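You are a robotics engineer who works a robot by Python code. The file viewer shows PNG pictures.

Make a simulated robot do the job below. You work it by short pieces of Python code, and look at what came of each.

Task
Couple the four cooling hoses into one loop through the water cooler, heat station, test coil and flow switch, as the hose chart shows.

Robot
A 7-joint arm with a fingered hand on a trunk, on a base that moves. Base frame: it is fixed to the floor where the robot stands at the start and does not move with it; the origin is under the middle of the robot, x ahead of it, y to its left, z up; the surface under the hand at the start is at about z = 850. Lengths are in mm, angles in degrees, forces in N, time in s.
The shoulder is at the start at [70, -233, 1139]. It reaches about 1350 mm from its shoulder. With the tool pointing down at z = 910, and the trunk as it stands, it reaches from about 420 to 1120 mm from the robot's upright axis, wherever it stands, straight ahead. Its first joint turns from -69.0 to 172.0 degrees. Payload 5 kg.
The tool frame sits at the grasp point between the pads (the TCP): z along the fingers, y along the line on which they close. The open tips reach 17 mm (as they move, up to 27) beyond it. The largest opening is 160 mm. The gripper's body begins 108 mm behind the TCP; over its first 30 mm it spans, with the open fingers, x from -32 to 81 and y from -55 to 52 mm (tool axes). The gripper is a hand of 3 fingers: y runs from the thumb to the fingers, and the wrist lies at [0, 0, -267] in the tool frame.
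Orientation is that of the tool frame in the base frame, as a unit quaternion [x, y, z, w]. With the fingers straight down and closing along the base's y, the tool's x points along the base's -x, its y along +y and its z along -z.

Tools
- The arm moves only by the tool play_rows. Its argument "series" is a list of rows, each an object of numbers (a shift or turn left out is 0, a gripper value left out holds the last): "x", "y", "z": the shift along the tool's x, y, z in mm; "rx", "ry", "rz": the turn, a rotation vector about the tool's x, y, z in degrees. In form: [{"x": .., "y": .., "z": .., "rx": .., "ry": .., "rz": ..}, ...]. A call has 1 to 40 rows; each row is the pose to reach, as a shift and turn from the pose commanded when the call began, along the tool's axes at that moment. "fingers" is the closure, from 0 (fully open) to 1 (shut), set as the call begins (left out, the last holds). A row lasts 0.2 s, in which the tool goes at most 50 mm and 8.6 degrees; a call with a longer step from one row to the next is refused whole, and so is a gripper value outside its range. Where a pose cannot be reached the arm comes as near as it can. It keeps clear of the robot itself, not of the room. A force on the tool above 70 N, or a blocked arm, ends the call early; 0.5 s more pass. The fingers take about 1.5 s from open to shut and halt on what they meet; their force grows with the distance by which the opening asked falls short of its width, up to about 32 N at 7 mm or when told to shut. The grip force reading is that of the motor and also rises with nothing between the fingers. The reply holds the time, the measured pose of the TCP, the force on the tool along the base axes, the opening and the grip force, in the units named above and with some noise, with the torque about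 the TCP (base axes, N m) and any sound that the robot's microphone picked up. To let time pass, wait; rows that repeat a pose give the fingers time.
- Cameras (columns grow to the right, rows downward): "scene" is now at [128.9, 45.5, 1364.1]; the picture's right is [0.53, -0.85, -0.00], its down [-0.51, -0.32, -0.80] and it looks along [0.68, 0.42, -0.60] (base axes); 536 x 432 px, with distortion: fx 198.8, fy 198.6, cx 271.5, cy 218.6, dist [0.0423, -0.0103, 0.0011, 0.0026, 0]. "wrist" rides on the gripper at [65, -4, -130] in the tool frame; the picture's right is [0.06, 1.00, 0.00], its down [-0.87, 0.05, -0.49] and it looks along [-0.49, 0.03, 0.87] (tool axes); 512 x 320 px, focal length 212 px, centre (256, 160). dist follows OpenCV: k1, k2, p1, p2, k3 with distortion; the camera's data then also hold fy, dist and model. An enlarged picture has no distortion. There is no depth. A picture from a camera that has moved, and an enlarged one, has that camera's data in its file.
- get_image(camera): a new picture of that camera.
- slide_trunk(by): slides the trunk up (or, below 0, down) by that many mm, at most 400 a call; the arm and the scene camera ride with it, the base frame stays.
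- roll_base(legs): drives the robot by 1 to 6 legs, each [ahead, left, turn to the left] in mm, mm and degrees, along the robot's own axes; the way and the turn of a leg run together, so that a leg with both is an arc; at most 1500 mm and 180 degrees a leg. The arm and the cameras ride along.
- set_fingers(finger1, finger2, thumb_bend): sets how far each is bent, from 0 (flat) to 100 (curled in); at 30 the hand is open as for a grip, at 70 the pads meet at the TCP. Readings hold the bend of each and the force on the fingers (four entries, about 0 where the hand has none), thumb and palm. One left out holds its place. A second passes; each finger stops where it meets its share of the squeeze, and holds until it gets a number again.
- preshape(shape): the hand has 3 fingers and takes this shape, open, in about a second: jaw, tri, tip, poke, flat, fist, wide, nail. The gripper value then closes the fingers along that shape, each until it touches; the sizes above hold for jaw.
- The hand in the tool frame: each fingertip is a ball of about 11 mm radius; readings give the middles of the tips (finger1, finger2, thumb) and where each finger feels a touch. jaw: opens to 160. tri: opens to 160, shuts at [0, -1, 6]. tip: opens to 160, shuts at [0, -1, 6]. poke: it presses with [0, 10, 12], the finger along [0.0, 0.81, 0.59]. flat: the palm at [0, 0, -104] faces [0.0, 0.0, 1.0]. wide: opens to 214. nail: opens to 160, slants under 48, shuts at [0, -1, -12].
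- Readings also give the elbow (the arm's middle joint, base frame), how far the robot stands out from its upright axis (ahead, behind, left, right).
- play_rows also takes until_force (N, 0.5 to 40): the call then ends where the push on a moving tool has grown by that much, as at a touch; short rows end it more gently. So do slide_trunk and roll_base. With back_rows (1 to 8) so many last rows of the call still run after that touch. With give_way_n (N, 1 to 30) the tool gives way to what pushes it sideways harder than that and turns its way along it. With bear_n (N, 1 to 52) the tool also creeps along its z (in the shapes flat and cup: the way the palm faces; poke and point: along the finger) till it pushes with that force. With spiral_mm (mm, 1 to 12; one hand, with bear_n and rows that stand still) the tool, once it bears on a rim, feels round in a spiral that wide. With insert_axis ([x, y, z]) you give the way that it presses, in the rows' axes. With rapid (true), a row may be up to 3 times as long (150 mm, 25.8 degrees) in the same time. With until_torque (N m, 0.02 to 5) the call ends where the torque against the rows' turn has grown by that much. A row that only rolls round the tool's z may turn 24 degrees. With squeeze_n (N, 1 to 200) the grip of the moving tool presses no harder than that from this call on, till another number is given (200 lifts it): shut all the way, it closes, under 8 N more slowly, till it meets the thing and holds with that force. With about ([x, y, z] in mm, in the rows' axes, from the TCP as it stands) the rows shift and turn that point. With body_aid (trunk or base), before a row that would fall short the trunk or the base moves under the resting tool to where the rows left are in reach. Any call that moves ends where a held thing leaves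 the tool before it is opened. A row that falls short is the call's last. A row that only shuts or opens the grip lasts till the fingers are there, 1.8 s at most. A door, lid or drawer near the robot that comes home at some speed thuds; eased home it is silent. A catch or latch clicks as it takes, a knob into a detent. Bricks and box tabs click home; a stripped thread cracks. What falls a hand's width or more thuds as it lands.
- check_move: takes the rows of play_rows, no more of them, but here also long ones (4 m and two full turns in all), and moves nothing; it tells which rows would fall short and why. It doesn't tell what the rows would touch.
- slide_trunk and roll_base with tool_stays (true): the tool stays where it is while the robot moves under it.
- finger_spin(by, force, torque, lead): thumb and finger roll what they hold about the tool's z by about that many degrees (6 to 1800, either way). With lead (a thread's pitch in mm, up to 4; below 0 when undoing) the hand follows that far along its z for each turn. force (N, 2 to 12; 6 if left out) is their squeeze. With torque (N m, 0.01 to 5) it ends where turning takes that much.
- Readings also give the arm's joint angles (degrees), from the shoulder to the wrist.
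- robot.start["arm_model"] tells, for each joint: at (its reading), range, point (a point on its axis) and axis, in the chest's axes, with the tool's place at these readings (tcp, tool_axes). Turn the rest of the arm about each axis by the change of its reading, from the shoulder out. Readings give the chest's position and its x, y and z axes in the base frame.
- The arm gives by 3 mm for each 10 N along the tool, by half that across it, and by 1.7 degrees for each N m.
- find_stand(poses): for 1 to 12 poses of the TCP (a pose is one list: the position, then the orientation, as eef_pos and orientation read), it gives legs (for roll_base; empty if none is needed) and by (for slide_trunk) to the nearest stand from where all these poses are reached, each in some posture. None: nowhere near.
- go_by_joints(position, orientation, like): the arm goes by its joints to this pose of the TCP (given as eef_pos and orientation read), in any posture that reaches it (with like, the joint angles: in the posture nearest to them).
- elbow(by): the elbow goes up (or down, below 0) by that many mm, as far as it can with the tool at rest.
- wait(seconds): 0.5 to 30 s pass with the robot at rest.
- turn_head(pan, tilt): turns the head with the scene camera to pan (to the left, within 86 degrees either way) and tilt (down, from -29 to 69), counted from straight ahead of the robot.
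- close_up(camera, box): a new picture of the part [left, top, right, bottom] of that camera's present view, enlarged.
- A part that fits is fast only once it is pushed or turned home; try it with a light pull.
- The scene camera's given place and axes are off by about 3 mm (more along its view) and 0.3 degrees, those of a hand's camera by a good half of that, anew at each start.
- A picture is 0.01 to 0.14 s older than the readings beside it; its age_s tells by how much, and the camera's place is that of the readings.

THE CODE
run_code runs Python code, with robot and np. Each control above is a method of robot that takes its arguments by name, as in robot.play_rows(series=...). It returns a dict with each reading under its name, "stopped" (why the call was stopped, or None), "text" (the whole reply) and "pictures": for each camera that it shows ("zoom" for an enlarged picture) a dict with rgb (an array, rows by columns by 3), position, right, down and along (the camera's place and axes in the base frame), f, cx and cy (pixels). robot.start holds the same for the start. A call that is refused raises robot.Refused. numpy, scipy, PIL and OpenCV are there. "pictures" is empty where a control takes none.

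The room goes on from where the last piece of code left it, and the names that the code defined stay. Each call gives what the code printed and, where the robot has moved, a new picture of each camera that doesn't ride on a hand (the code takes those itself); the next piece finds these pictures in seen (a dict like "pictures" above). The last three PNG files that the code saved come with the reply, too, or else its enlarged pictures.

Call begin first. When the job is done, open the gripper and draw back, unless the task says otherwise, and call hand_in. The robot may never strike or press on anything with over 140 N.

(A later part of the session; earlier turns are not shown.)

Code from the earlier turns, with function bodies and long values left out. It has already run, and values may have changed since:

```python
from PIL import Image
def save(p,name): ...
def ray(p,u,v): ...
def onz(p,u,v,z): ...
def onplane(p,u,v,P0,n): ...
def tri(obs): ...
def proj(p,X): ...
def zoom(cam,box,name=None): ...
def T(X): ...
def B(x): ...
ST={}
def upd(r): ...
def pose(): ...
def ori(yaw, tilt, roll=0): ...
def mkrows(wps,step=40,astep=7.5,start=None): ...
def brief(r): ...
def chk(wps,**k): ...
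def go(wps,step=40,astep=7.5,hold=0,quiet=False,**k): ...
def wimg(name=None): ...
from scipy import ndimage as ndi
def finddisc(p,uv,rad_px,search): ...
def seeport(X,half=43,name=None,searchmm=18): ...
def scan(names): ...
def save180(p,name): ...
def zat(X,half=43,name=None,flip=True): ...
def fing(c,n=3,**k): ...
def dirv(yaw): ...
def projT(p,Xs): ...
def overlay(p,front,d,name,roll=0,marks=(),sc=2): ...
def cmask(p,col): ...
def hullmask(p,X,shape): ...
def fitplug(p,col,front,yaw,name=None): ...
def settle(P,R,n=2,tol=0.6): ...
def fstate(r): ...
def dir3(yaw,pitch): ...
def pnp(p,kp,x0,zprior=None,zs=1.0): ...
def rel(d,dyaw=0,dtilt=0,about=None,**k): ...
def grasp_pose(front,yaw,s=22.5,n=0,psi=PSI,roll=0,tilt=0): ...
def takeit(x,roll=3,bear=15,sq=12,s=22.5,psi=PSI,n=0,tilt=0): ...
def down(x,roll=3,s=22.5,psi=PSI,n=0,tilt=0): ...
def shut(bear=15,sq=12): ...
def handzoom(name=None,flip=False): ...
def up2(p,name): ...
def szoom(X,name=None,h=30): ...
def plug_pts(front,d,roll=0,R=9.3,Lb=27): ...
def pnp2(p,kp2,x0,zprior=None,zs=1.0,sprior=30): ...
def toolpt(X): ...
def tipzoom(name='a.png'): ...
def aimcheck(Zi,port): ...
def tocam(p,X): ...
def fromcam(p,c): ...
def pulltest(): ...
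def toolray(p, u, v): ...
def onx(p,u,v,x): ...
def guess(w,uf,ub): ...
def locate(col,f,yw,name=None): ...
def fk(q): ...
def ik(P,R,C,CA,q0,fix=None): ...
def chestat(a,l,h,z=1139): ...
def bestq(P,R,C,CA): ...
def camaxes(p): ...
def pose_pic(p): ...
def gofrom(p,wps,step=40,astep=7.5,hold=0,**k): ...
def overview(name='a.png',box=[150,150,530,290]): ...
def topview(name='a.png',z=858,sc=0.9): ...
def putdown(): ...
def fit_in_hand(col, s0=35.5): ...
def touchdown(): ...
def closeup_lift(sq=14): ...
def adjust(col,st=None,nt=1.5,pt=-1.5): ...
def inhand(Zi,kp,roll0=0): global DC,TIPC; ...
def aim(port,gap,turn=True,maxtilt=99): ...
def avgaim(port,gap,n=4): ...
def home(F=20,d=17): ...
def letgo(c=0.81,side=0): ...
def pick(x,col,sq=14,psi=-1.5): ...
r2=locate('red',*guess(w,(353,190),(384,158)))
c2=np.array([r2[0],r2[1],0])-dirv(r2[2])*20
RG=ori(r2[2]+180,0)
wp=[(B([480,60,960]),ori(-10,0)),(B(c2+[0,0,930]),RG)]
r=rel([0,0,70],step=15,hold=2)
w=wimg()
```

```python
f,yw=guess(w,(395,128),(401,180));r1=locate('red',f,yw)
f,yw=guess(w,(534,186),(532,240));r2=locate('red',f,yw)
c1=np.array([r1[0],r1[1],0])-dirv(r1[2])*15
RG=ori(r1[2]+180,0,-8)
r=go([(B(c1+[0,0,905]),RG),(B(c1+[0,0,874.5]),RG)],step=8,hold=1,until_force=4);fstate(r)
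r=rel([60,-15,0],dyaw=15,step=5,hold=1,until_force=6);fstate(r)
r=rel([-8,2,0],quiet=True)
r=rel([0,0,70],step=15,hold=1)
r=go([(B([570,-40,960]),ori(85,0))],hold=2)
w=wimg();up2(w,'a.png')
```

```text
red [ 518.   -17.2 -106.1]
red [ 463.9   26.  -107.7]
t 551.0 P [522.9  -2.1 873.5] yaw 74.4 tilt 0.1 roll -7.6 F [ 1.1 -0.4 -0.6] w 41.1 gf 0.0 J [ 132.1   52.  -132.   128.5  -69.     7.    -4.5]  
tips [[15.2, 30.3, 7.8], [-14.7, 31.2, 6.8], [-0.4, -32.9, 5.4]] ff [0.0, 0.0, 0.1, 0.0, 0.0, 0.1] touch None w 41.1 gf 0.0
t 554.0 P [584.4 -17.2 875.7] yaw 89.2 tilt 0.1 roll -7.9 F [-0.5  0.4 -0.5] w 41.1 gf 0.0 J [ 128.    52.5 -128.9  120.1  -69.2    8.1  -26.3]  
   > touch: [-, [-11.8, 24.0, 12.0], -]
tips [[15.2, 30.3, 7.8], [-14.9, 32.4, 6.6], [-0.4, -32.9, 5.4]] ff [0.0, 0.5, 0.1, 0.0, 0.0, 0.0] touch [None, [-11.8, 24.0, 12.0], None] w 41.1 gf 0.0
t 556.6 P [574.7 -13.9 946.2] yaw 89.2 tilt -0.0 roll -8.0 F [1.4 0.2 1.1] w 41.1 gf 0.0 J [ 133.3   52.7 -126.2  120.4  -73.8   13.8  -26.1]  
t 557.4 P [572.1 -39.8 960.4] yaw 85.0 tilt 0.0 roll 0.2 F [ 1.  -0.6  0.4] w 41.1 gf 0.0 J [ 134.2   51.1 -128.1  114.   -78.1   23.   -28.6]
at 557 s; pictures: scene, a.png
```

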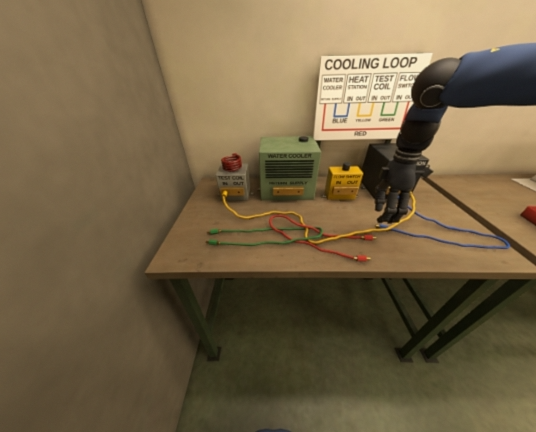

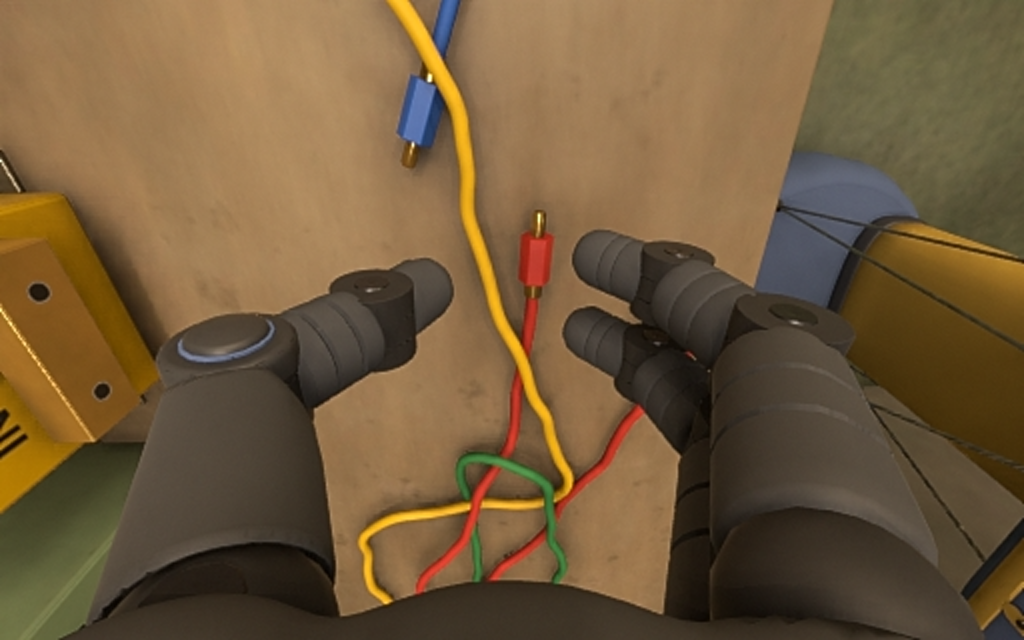

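```python
for uv in [(466,170),(469,215),(485,265),(539,212),(408,165)]: print(uv,T(onz(w,uv[0]/2,uv[1]/2,865)))
p1=T(onz(w,466/2,180/2,865));p2=T(onz(w,480/2,255/2,865));yw=np.degrees(np.arctan2(*(p2-p1)[1::-1]));c=T(onz(w,468/2,205/2,865));print(c,yw)
r=fing(0.84,3)
RG=ori(yw,0)
w=wimg()
r=gofrom(w,[(B([c[0],c[1],905]),RG),(B([c[0],c[1],869.5]),RG)],step=6,hold=1,until_force=4);fstate(r)
a=handzoom()
r=upd(robot.play_rows(series=[dict(z=0)]*8,fingers=1.0,squeeze_n=6)); fstate(r)
b=handzoom()
r=rel([0,0,20],step=3,hold=2);fstate(r)
c_=handzoom()
Image.fromarray(np.vstack([np.hstack([a['rgb'],b['rgb']]),np.hstack([c_['rgb'],c_['rgb']*0])])).save('a.png')
```

```text
(466, 170) [596.8 -68.4 865. ]
(469, 215) [597.  -45.2 865. ]
(485, 265) [590.  -16.2 865. ]
(539, 212) [559.3 -45.9 865. ]
(408, 165) [626.2 -71.6 865. ]
[597.2 -50.6 865. ] 96.51424224554526
t 563.7 P [593.5 -50.1 868.2] yaw 96.6 tilt -0.1 roll -0.3 F [ 0.   0.  -0.2] w 25.9 gf 0.0 J [ 127.6   50.9 -131.3  112.6  -71.5   16.3  -40.5] STOP stopped in row 18: the force on the tool changed by as much as was asked; the commanded pose now lies on the row's line, as far along as the tool got
   > touch: [[14.2, 20.5, 18.3], -, -]
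tips [[14.7, 23.5, 7.2], [-14.9, 23.2, 5.5], [0.1, -23.8, 4.2]] ff [0.7, 0.1, 0.0, 0.1, 0.0, 0.1] touch [[14.2, 20.5, 18.3], None, None] w 25.9 gf 0.0
tips [[14.7, 13.3, 5.8], [-14.4, 8.8, 6.6], [0.0, -18.6, 6.0]] ff [0.0, 0.9, 0.1, 0.1, 1.1, 0.0] touch [None, [-16.4, 7.9, 18.8], [-0.6, -21.1, 20.6]] w 2.5 gf 6.0
t 567.9 P [593.  -49.2 888.1] yaw 96.6 tilt -0.0 roll -0.4 F [-0.5 -0.2  0.5] w 2.5 gf 5.9 J [ 128.9   51.  -130.6  112.5  -72.9   17.6  -40.8]  
tips [[14.7, 13.3, 5.8], [-14.4, 8.8, 6.6], [0.0, -18.6, 6.0]] ff [0.1, 0.1, 0.0, 0.1, 0.1, 0.1] touch None w 2.5 gf 5.9
at 568 s; pictures: scene, a.png
```

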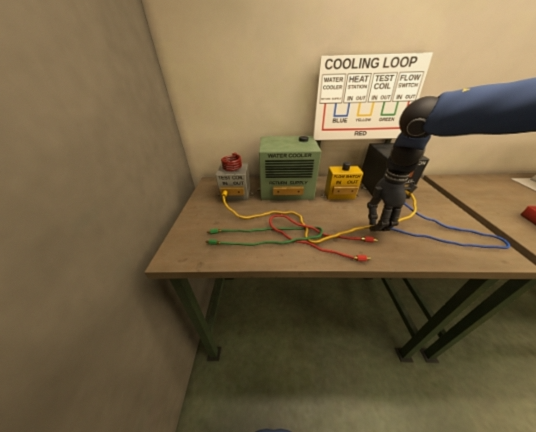

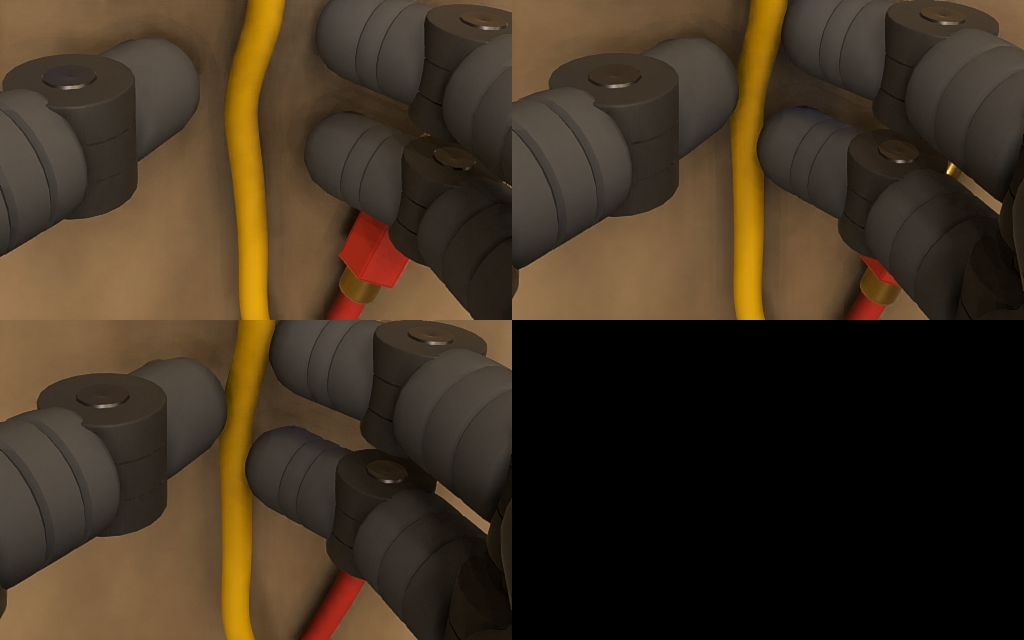

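```python
r=fing(0.72,3)
r=go([(B([590,-80,960]),ori(96,0)),(B([625,-165,990]),ori(110,0))],hold=2)
w=wimg();up2(w,'a.png')
Zs=szoom([630,-150,880],'b.png',h=45)
```

```text
t 570.9 P [ 625.8 -166.7  992.1] yaw 110.1 tilt -0.1 roll 0.3 F [ 0.3  0.6 -0.7] w 45.3 gf 0.0 J [ 137.4   52.9 -134.4   99.2  -82.5   25.1  -72.9]
at 571 s; pictures: scene, a.png, b.png
```

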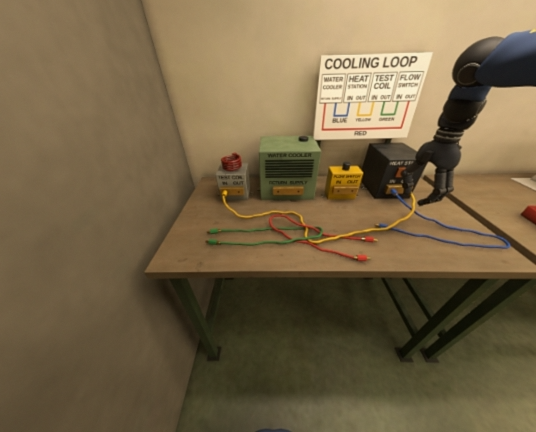

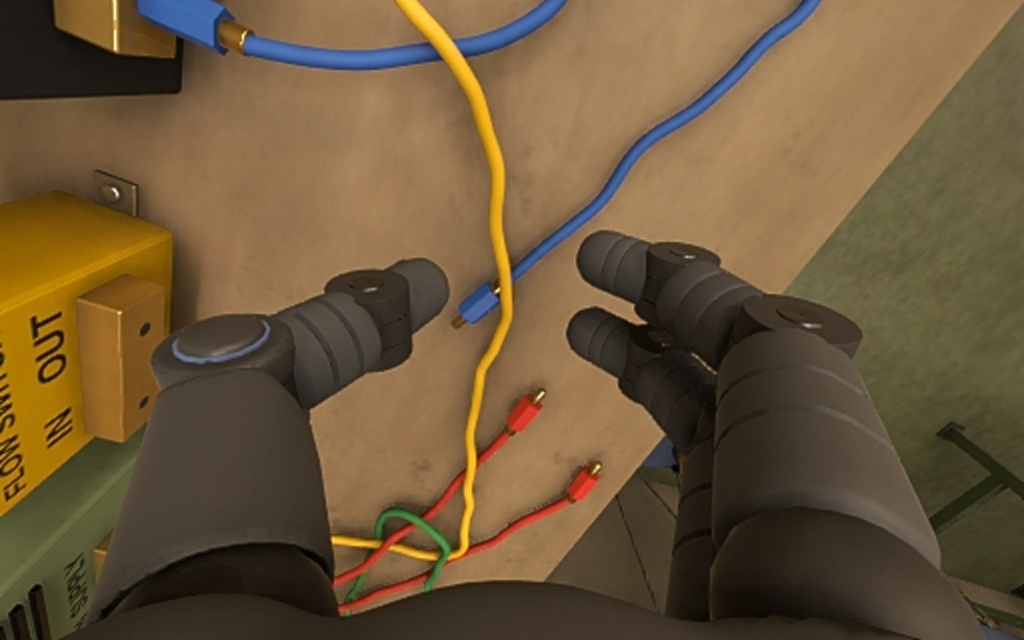

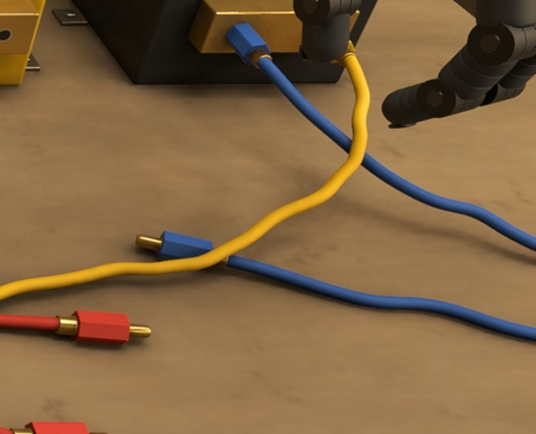

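```python
def hose3d(w,uv2,Zs,col,zr=(852,960)):
    M=ndi.distance_transform_edt(cmask(Zs,col))
    zs=np.arange(*zr,1.0);X=np.array([T(onz(w,uv2[0]/2,uv2[1]/2,z)) for z in zs]);q=projT(Zs,X)
    v=ndi.map_coordinates(M,[q[:,1],q[:,0]],order=1)
    if v.max()<=0: return None
    k=np.argmax(v);ok=(v>0.5*v[k])&(abs(zs-zs[k])<12);return np.average(X[ok],0,v[ok])
for uv in [(470,450),(480,375),(505,300),(498,240),(496,180),(483,120),(460,65)]: print(uv,hose3d(w,uv,Zs,'yellow'))
print(hose3d(w,(600,203),Zs,'blue'),hose3d(w,(720,88),Zs,'blue'))
```

```text
(470, 450) [576.6  31.9 868.3]
(480, 375) [597.  -41.9 866.5]
(505, 300) [ 605.6 -109.6  871.9]
(498, 240) [ 626.7 -148.4  880.3]
(496, 180) [ 641.3 -180.9  886. ]
(483, 120) [ 658.4 -206.4  897.6]
(460, 65) [ 678.  -223.1  882.7]
[ 575.9 -188.9  860. ] [ 546.4 -269.8  859.5]
at 571 s; pictures: none, as the robot has not moved
```

```python
RG=ori(115,0)
r=fing(0.80,3)
w=wimg()
r=gofrom(w,[(B([631,-158,915]),RG),(B([631,-158,880]),RG)],step=6,hold=1,until_force=4);fstate(r)
a=handzoom()
r=upd(robot.play_rows(series=[dict(z=0)]*8,fingers=1.0,squeeze_n=6)); fstate(r)
b=handzoom()
r=rel([0,0,35],step=4,hold=2);fstate(r)
c_=handzoom()
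Image.fromarray(np.vstack([np.hstack([a['rgb'],b['rgb']]),np.hstack([c_['rgb'],c_['rgb']*0])])).save('a.png')
Zs=szoom([610,-90,880],'b.png',h=45)
```

```text
t 577.3 P [ 631.4 -156.3  876.5] yaw 115.1 tilt 0.1 roll -0.1 F [-0.   0.2 -0.1] w 32.7 gf 0.2 J [ 129.3   54.3 -135.3  102.1  -73.9   18.5  -73.4]  
tips [[15.0, 25.5, 5.7], [-14.9, 26.5, 6.2], [0.0, -27.7, 5.4]] ff [0.0, 0.0, 0.1, 0.0, 0.1, 0.1] touch None w 32.7 gf 0.2
tips [[14.4, 10.8, 6.5], [-15.4, 13.8, 7.1], [0.4, -14.9, 6.5]] ff [0.1, 0.0, 0.1, 0.0, 0.1, 0.1] touch None w 1.9 gf 6.0
t 582.1 P [ 631.  -158.   913.7] yaw 115.0 tilt 0.2 roll -0.2 F [-0.5  0.8 -0.7] w 1.9 gf 6.1 J [ 132.    54.  -135.   101.6  -76.2   20.6  -74.2]  
tips [[14.4, 10.8, 6.5], [-15.4, 13.8, 7.1], [0.4, -14.9, 6.5]] ff [0.0, 0.0, 0.0, 0.0, 0.0, 0.0] touch None w 1.9 gf 6.1
at 582 s; pictures: scene, a.png, b.png
```

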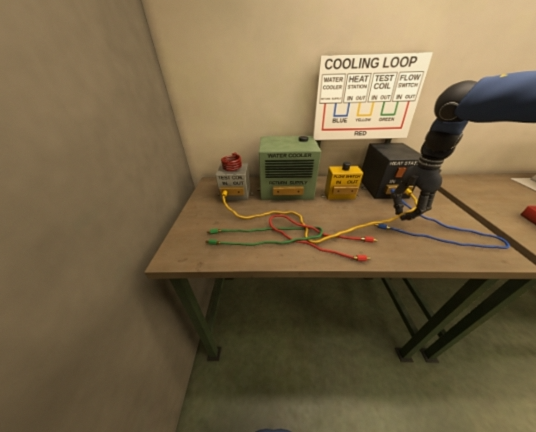

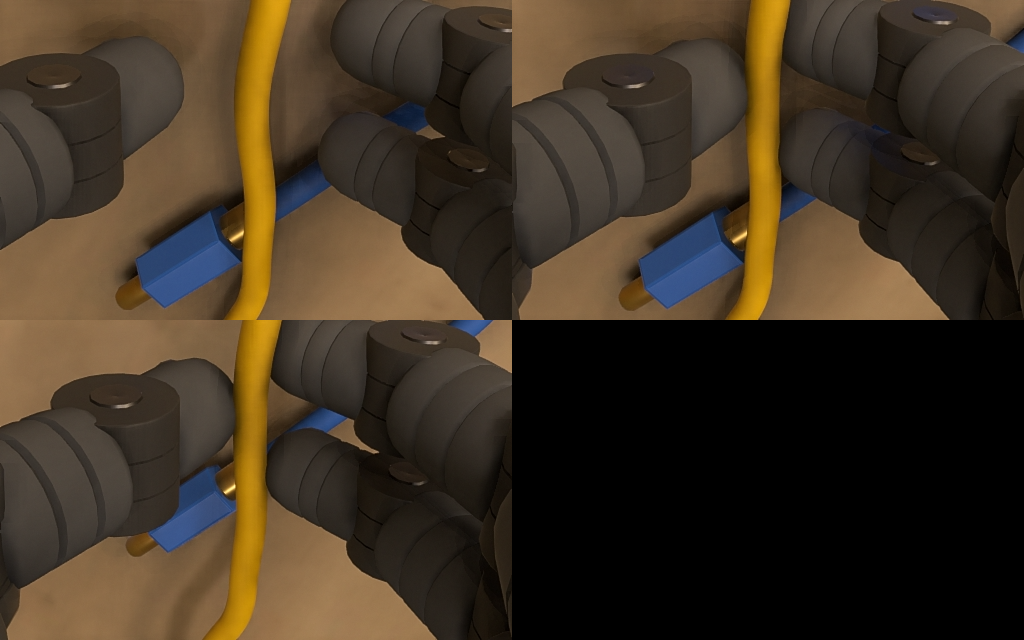

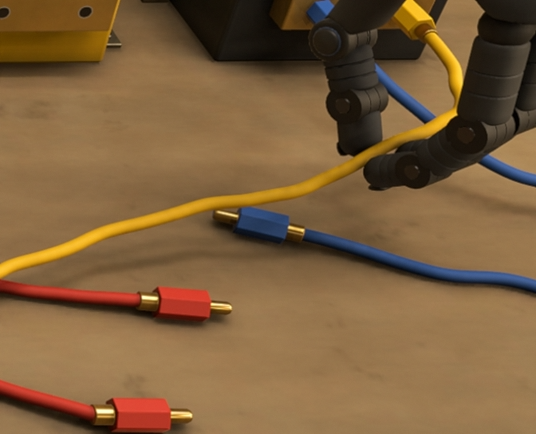

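```python
r=go([(B([610,-130,935]),ori(112,0)),(B([545,-85,935]),ori(108,0)),(B([505,-75,925]),ori(105,0))],step=6,astep=2,hold=2,until_force=5);fstate(r);print(r.get('mean force'))
topview('a.png')
Zs=szoom([540,20,880],'b.png',h=60)
```

```text
t 583.7 P [ 622.  -145.8  921.4] yaw 113.6 tilt 0.2 roll -0.2 F [ 2.3 -2.2 -0.8] w 1.2 gf 5.6 J [ 132.5   54.2 -134.   103.2  -77.2   20.8  -71.4] STOP stopped in row 5: the force on the tool changed by as much as was asked; the commanded pose now lies on the row's line, as far along as the tool got
tips [[15.2, 10.1, 7.5], [-15.4, 13.8, 7.1], [0.4, -14.9, 6.5]] ff [0.0, 0.0, 0.1, 0.0, 0.1, 0.1] touch None w 1.2 gf 5.6
None
at 584 s; pictures: scene, a.png, b.png
```

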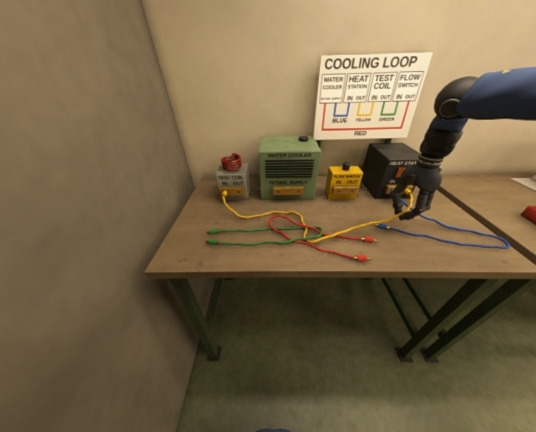

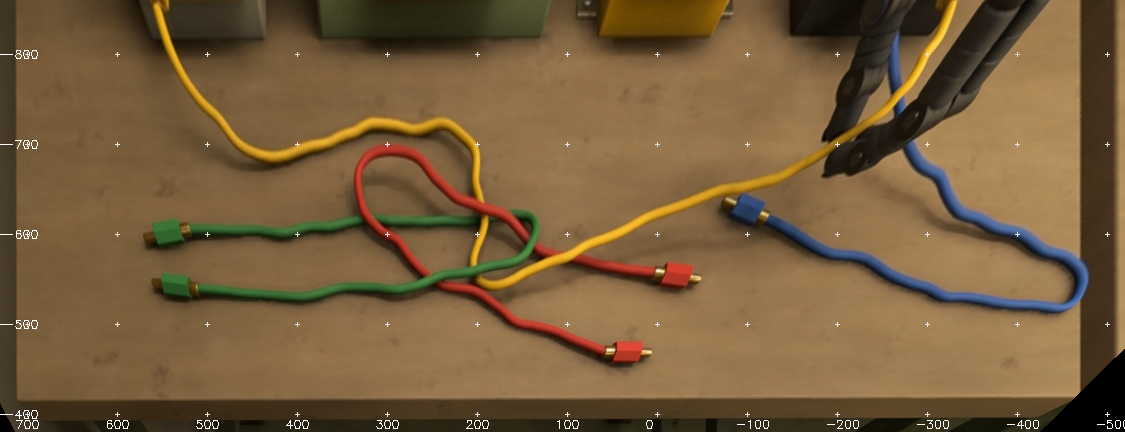

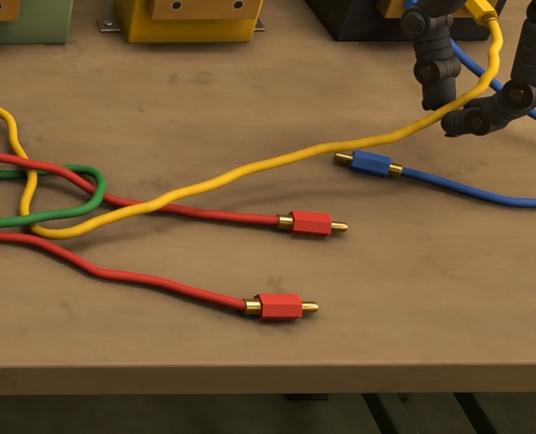

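```python
r=rel([4,-4,0],hold=1)
r=upd(robot.play_rows(series=[dict(z=0)]*6,fingers=0.968,squeeze_n=6)); fstate(r)
a=handzoom()
r=go([(B([605,-110,925]),ori(108,0))],step=4,astep=2,hold=2,until_force=3);fstate(r);print(r.get('mean force'))
b=handzoom()
Image.fromarray(np.hstack([a['rgb'],b['rgb']])).save('a.png')
Zs=szoom([590,-60,880],'b.png',h=60)
```

```text
t 584.4 P [ 626.  -148.5  922.4] yaw 113.6 tilt 0.3 roll -0.1 F [-1.2 -0.5  0.1] w 1.6 gf 5.9 J [ 132.3   54.  -134.   102.4  -77.2   21.   -72. ]  
tips [[15.2, 14.1, 6.3], [-15.4, 13.8, 7.1], [-0.4, -14.9, 4.8]] ff [0.0, 0.0, 0.0, 0.0, 0.1, 0.0] touch None w 6.2 gf 0.0
t 587.3 P [ 623.4 -143.8  923. ] yaw 112.5 tilt 0.0 roll 0.0 F [ 2.8 -1.7 -0.2] w 4.4 gf 0.1 J [ 132.2   53.9 -133.5  103.   -77.5   20.7  -70.2] STOP stopped in row 3: the force on the tool changed by as much as was asked; the commanded pose now lies on the row's line, as far along as the tool got
tips [[14.2, 13.0, 7.3], [-15.4, 13.8, 7.1], [-0.4, -14.9, 4.8]] ff [0.1, 0.0, 0.1, 0.1, 0.1, 0.0] touch None w 4.4 gf 0.1
None
at 587 s; pictures: scene, a.png, b.png
```

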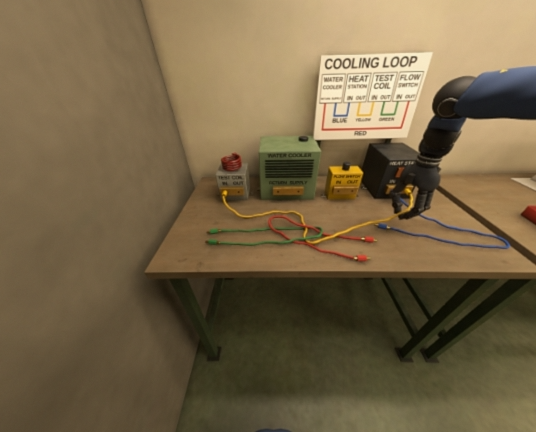

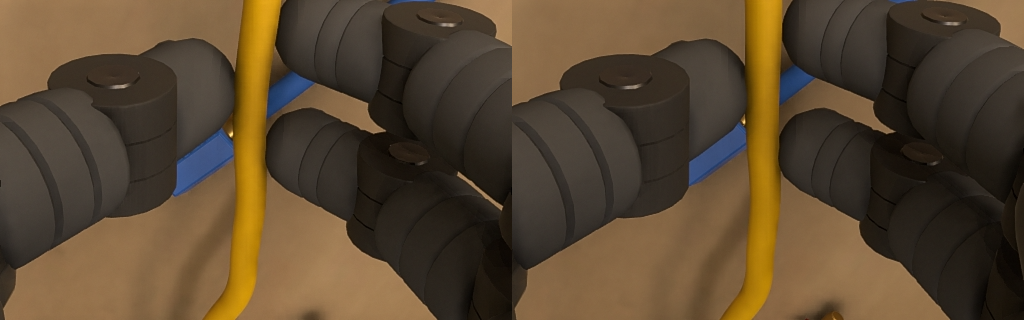

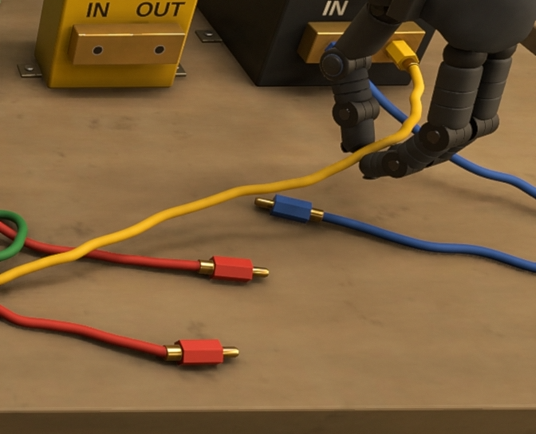

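```python
r=upd(robot.play_rows(series=[dict(z=0)]*4,fingers=1.0,squeeze_n=6))
r=go([(B([618,-165,940]),ori(128,0)),(B([600,-200,945]),ori(152,0))],step=4,astep=2.5,hold=2,until_force=4);fstate(r);print(r.get('mean force'))
topview('a.png')
Zs=szoom([570,-40,880],'b.png',h=65)
```

```text
t 592.5 P [ 599.9 -198.5  943.8] yaw 152.1 tilt -0.1 roll -0.1 F [-3.3  2.1  0.5] w 1.0 gf 5.7 J [ 138.5   57.5 -138.6  102.8  -79.4   21.7 -115.3]  
tips [[15.1, 10.5, 8.2], [-15.6, 11.5, 6.4], [-0.2, -16.3, 5.7]] ff [0.0, 0.0, 0.0, 0.0, 0.0, 0.0] touch None w 1.0 gf 5.7
[-2.46, 0.89, -0.33]
at 592 s; pictures: scene, a.png, b.png
```

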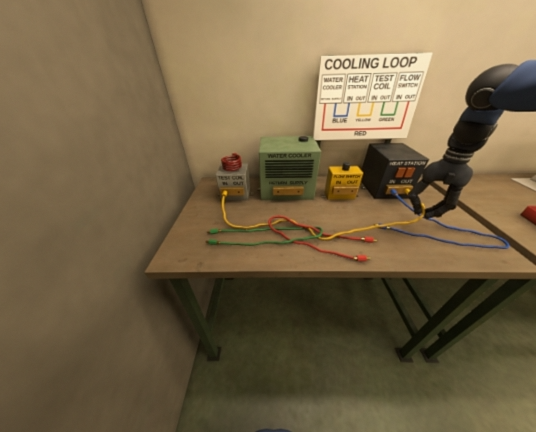

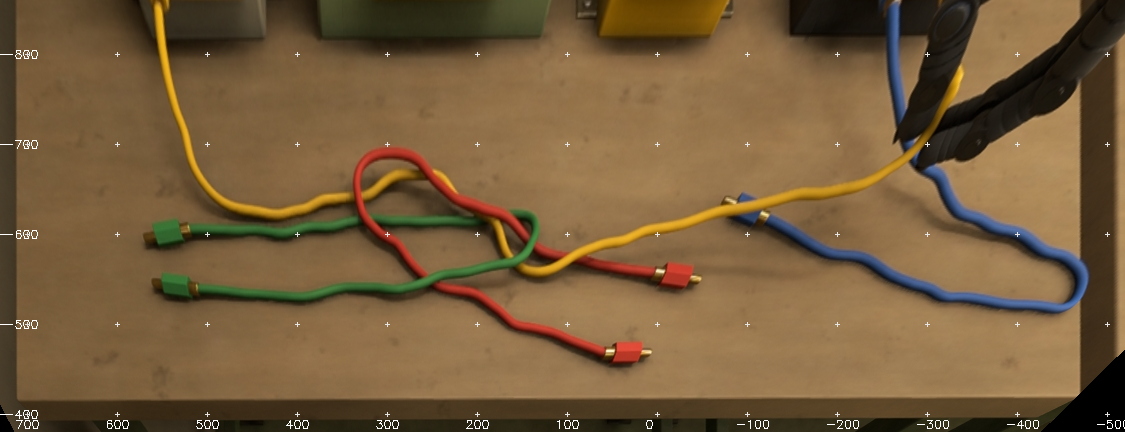

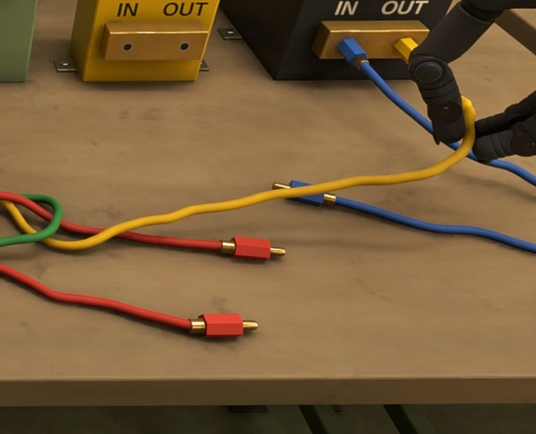

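```python
r=go([(B([585,-190,940]),ori(155,0))],step=3,astep=2.5,hold=3,until_force=5);print(T(r.get('mean force') or r['ft_force']))
r=go([(B([592,-165,925]),ori(158,0))],step=3,astep=2.5,hold=3,until_force=4);print(T(r.get('mean force') or r['ft_force']))
topview('a.png')
Zs=szoom([570,-40,880],'b.png',h=65)
w=wimg();up2(w,'c.png')
```

```text
t 594.0 P [ 594.2 -193.5  942.6] yaw 153.5 tilt -0.1 roll -0.2 F [ 2.5 -1.1 -0.9] w 1.0 gf 5.7 J [ 138.6   58.  -138.4  104.   -79.5   21.4 -116. ] STOP stopped in row 5: the force on the tool changed by as much as was asked; the commanded pose now lies on the row's line, as far along as the tool got
[ 2.5 -1.1 -0.9]
t 595.5 P [ 593.3 -188.1  938.5] yaw 155.1 tilt 0.0 roll -0.1 F [ 5.4 -2.3 -1.2] w 1.0 gf 5.5 J [ 138.    57.7 -138.   104.4  -79.2   21.1 -116.6] STOP stopped in row 5: the force on the tool changed by as much as was asked; the commanded pose now lies on the row's line, as far along as the tool got
[ 5.4 -2.3 -1.2]
at 595 s; pictures: scene, a.png, b.png, c.png
```

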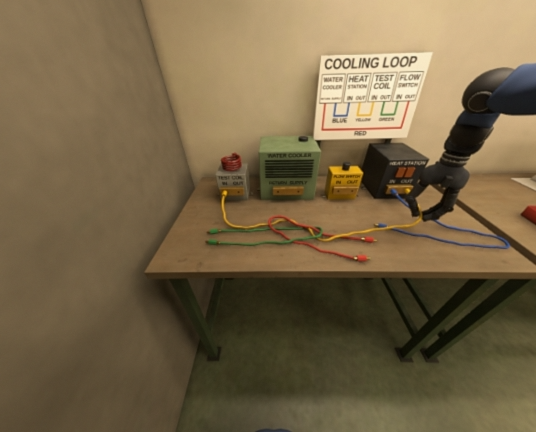

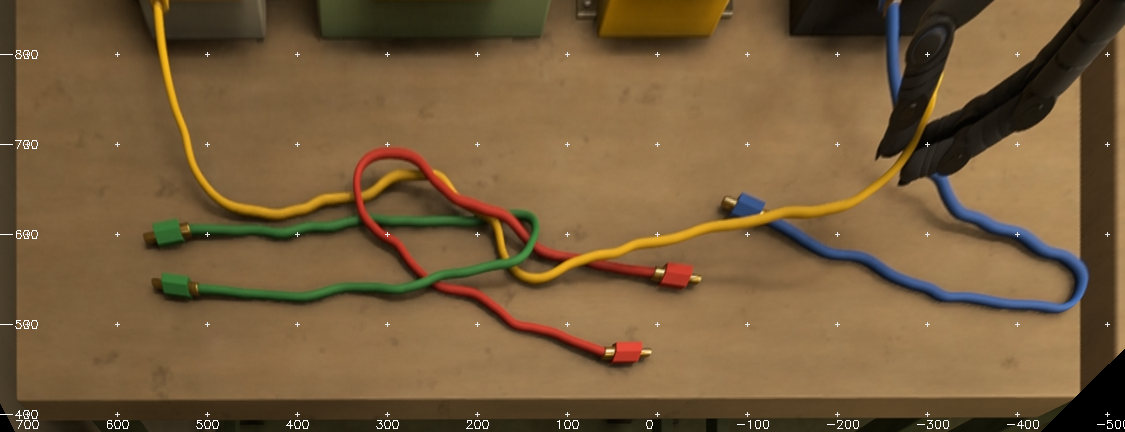

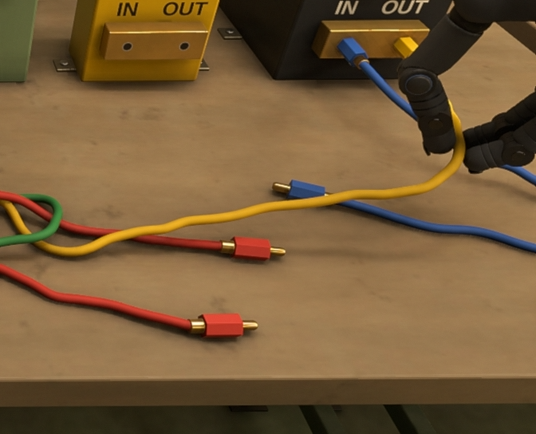

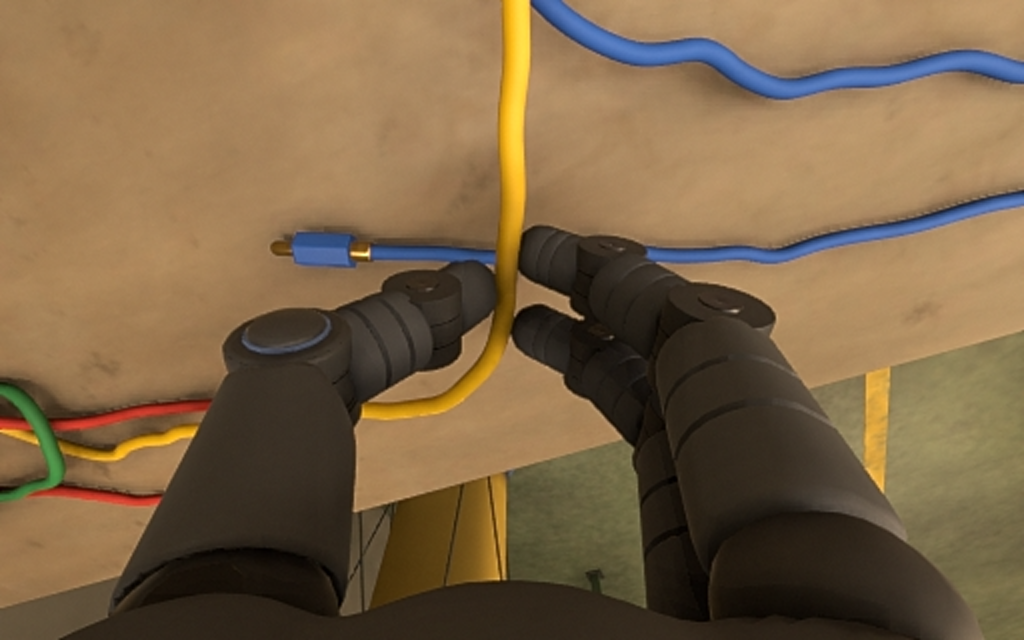

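```python
r=rel([5,-2,0],hold=3);print(T(r['mean force']))
r=go([(B([608,-172,920]),ori(165,0))],step=3,astep=2,hold=3,until_force=4);print(T(r.get('mean force') or r['ft_force']))
r=go([(B([614,-165,895]),ori(168,0))],step=3,astep=2,hold=3,until_force=4);print(T(r.get('mean force') or r['ft_force']))
topview('a.png')
Zs=szoom([570,-20,880],'b.png',h=55)
```

```text
t 596.3 P [ 596.6 -190.3  938.3] yaw 155.3 tilt 0.1 roll -0.1 F [-0.3  1.  -1.2] w 1.1 gf 6.0 J [ 137.8   57.4 -138.   103.7  -79.2   21.4 -117.4]  
[-0.1  0.8 -0.5]
t 599.1 P [ 608.1 -171.   922.4] yaw 165.1 tilt -0.0 roll -0.1 F [-3.1  0.  -0.3] w 1.1 gf 6.2 J [ 135.4   55.8 -137.5  103.8  -76.8   20.8 -124.8]  
[-2.6  1.2 -0. ]
t 601.9 P [ 612.4 -166.6  894.8] yaw 168.2 tilt -0.1 roll 0.0 F [-2.4  0.1  0.2] w 1.2 gf 5.8 J [ 133.3   55.3 -138.3  104.   -74.    19.3 -126.6]  
[-1.7  0.4 -0.1]
at 602 s; pictures: scene, a.png, b.png
```

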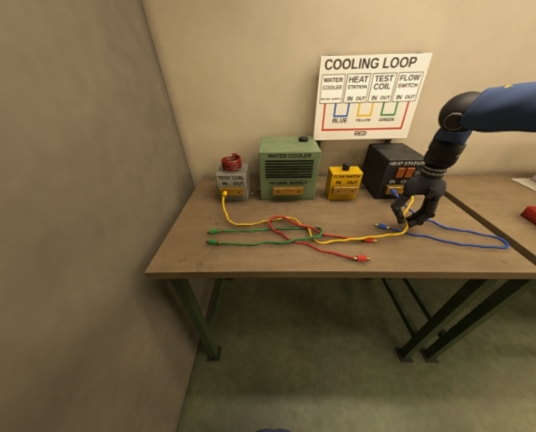

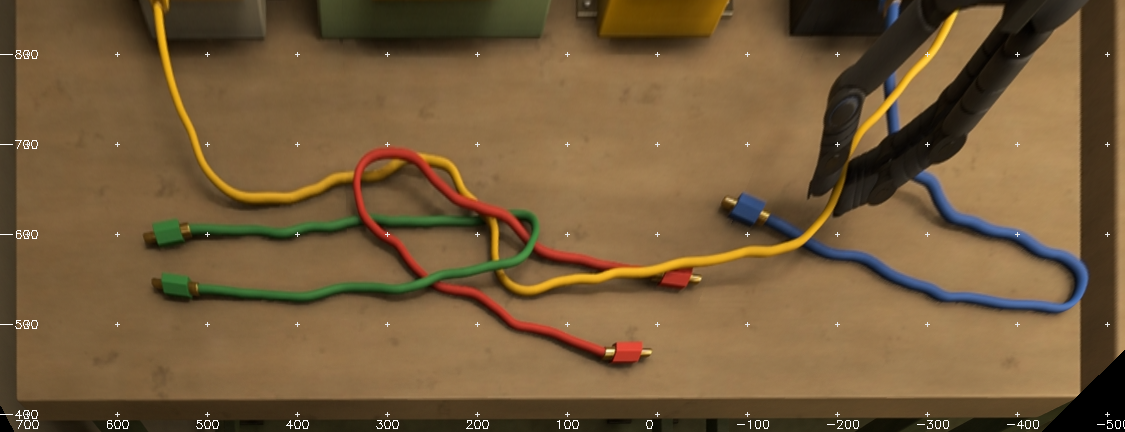

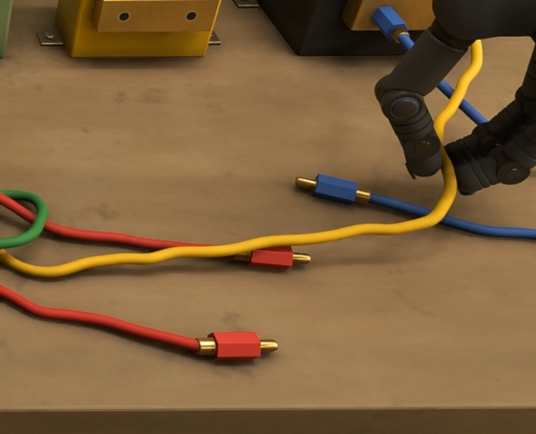

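```python
r=go([(B([612,-163,886]),ori(170,-12,12))],step=3,astep=2,hold=3,until_force=4);print(T(r.get('mean force') or r['ft_force']))
Zs=szoom([560,-20,870],'a.png',h=45)
```

```text
t 604.5 P [ 613.5 -163.2  884.5] yaw 169.9 tilt -12.2 roll 12.0 F [-0.3 -0.3 -0.3] w 1.3 gf 5.6 J [ 134.    53.  -139.4  113.8  -74.3    1.3 -119.1]  
[-0.6 -0.3 -0.3]
at 605 s; pictures: scene, a.png
```

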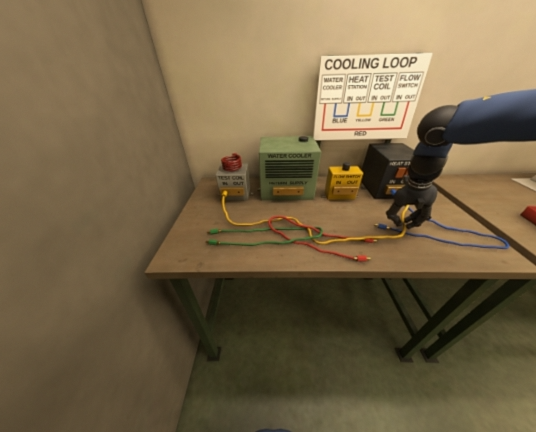

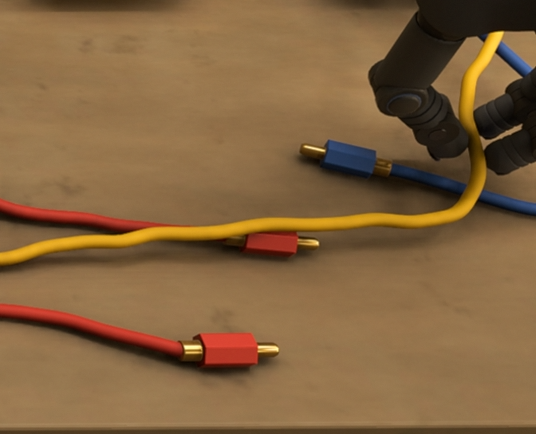

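```python
r=rel([-2,3,-6],step=2,hold=2,until_force=3)
r=fing(0.92,4);r=fing(0.80,4)
Zs=szoom([560,-20,870],'a.png',h=45)
r=rel([0,0,70],step=8,hold=1,until_force=3)
r=go([(B([590,-90,970]),ori(95,0))],hold=2)
w=wimg();up2(w,'b.png');topview('c.png')
```

```text
t 606.1 P [ 611.7 -159.9  879.7] yaw 169.9 tilt -12.2 roll 12.0 F [ 1.  -0.7 -0.5] w 1.2 gf 6.2 J [ 133.6   53.  -139.3  114.1  -74.2    1.  -118.7] STOP stopped in row 5: the force on the tool changed by as much as was asked; the commanded pose now lies on the row's line, as far along as the tool got
t 613.0 P [ 612.7 -160.5  950.1] yaw 169.9 tilt -12.1 roll 11.9 F [ 1.3 -0.3 -0.4] w 31.0 gf 0.0 J [ 138.6   52.6 -137.5  113.1  -78.7    6.2 -120.6]  
t 615.7 P [588.9 -90.1 971.3] yaw 95.1 tilt -0.3 roll -0.0 F [-0.   0.4 -0.3] w 31.7 gf 0.1 J [ 137.1   52.2 -132.3  109.8  -78.8   23.7  -45.4]
at 616 s; pictures: scene, a.png, b.png, c.png
```

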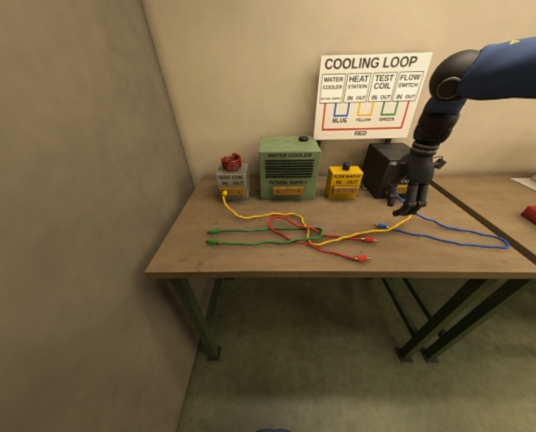

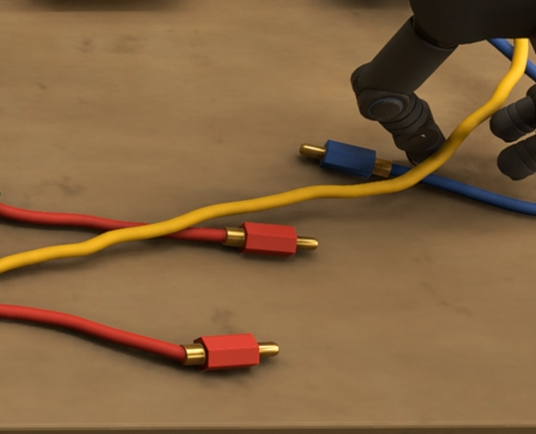

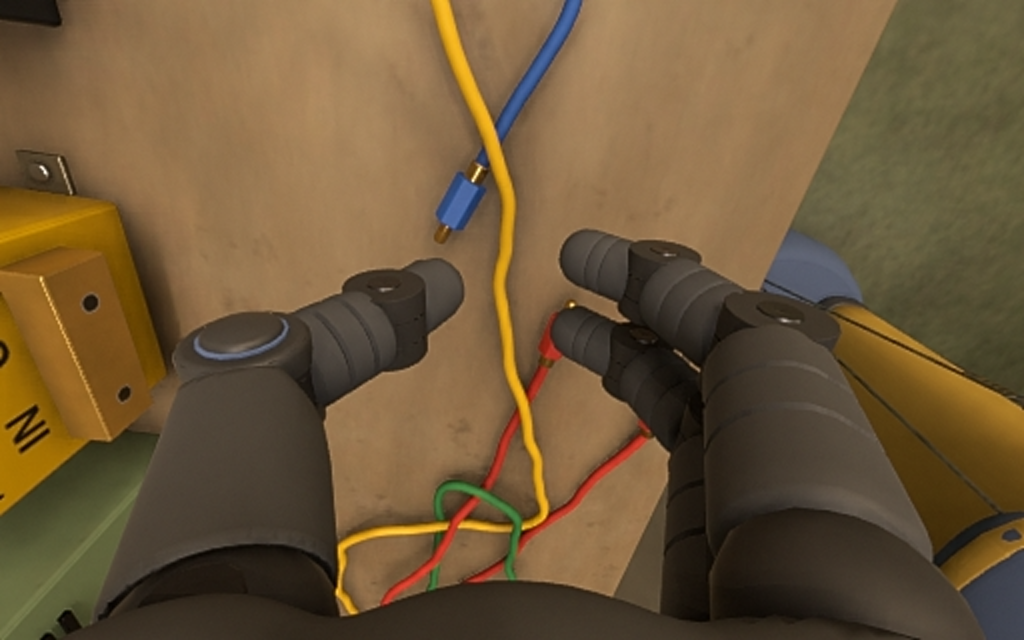

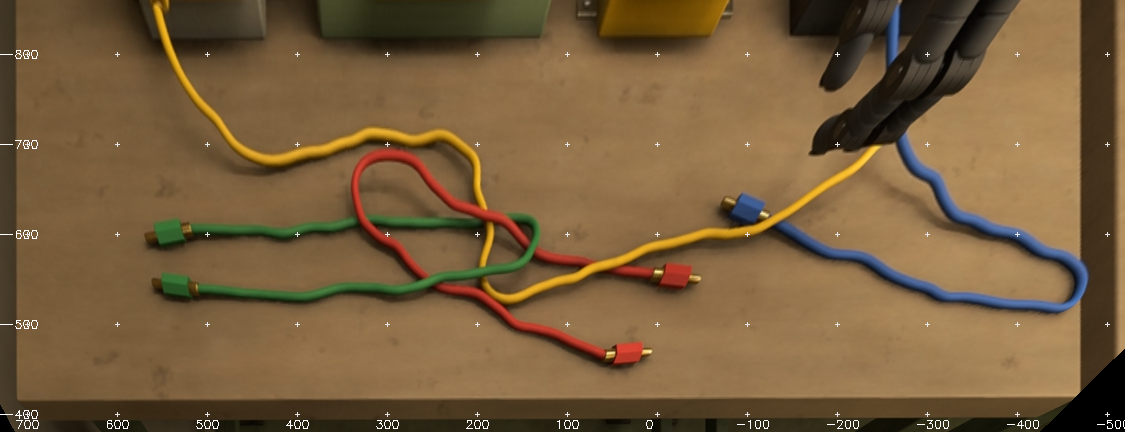

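```python
f,yw=guess(w,(446,226),(470,178));b2=locate('blue',f,yw)
r=go([(B([640,-80,990]),ori(0,0)),(B([650,-80,950]),ori(-100,0,15))],hold=1,fingers=0.5)
r=fing(0.5,3);fstate(r)
def thumb_at(X,R):
    t=np.array(ST['r']['fingertips'][2]);return B(X)-R@t
RG=ori(-105,0,15)
nose=np.array([b2[0],b2[1],0])+dirv(b2[2])*5+dirv(b2[2]+90)*20;print(nose)
r=go([(thumb_at(nose+[0,0,895],RG),RG),(thumb_at(nose+[0,0,875],RG),RG)],step=10,hold=1,until_force=4)
w=wimg();up2(w,'a.png')
r=rel([0,0,-16],step=1.5,until_force=2.5);fstate(r)
r=rel([0,0,1.5],quiet=True)
r=rel([70,-22,0],step=5,hold=1,until_force=5);fstate(r)
r=rel([-6,2,0],quiet=True)
r=rel([0,0,60],step=15,hold=2)
w=wimg();up2(w,'b.png')
```

```text
blue [625.1 -81.   66.3]
t 621.6 P [649.1 -79.9 948.4] yaw -100.4 tilt -0.3 roll 15.1 F [-0.7  0.5 -0.6] w 80.1 gf 0.1 J [ 130.9   55.3 -125.6  112.7  -73.9    6.4  153.9]  
tips [[14.7, 49.8, 5.7], [-14.6, 50.0, 6.6], [0.0, -51.8, 4.8]] ff [0.1, 0.0, 0.0, 0.0, 0.1, 0.1] touch None w 80.1 gf 0.1
[608.8 -68.4   0. ]
t 625.2 P [655.6 -80.  893.5] yaw -104.6 tilt 0.4 roll 14.9 F [-0.6 -0.1  0.7] w 80.1 gf 0.1 J [ 126.4   54.2 -126.6  112.5  -71.8    2.2  159.1]  
t 627.7 P [655.4 -81.  882.2] yaw -104.6 tilt 0.4 roll 14.9 F [ 0.5  0.2 -0.6] w 80.1 gf 0.0 J [ 125.9   54.1 -127.4  112.6  -70.8    1.6  159.1] STOP stopped in row 10: the force on the tool changed by as much as was asked; the commanded pose now lies on the row's line, as far along as the tool got
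tips [[14.7, 49.8, 5.7], [-14.6, 50.0, 6.6], [0.0, -51.8, 4.8]] ff [0.1, 0.0, 0.0, 0.1, 0.1, 0.0] touch None w 80.1 gf 0.0
t 631.8 P [ 725.9 -103.   882.1] yaw -104.6 tilt 0.4 roll 14.9 F [-0.  -0.3 -0.5] w 80.2 gf 0.1 J [ 123.    50.7 -127.   101.6  -69.1    4.1  152.4]  
tips [[14.7, 49.8, 5.7], [-14.6, 50.0, 6.6], [0.0, -51.8, 4.8]] ff [0.0, 0.0, 0.0, 0.0, 0.1, 0.0] touch None w 80.2 gf 0.1
t 633.7 P [719.9 -99.8 940.8] yaw -104.6 tilt 0.4 roll 14.9 F [-0.8 -0.4  0.4] w 80.2 gf 0.0 J [ 126.9   50.6 -125.7  101.6  -72.9    7.3  152.1]
at 634 s; pictures: scene, a.png, b.png
```

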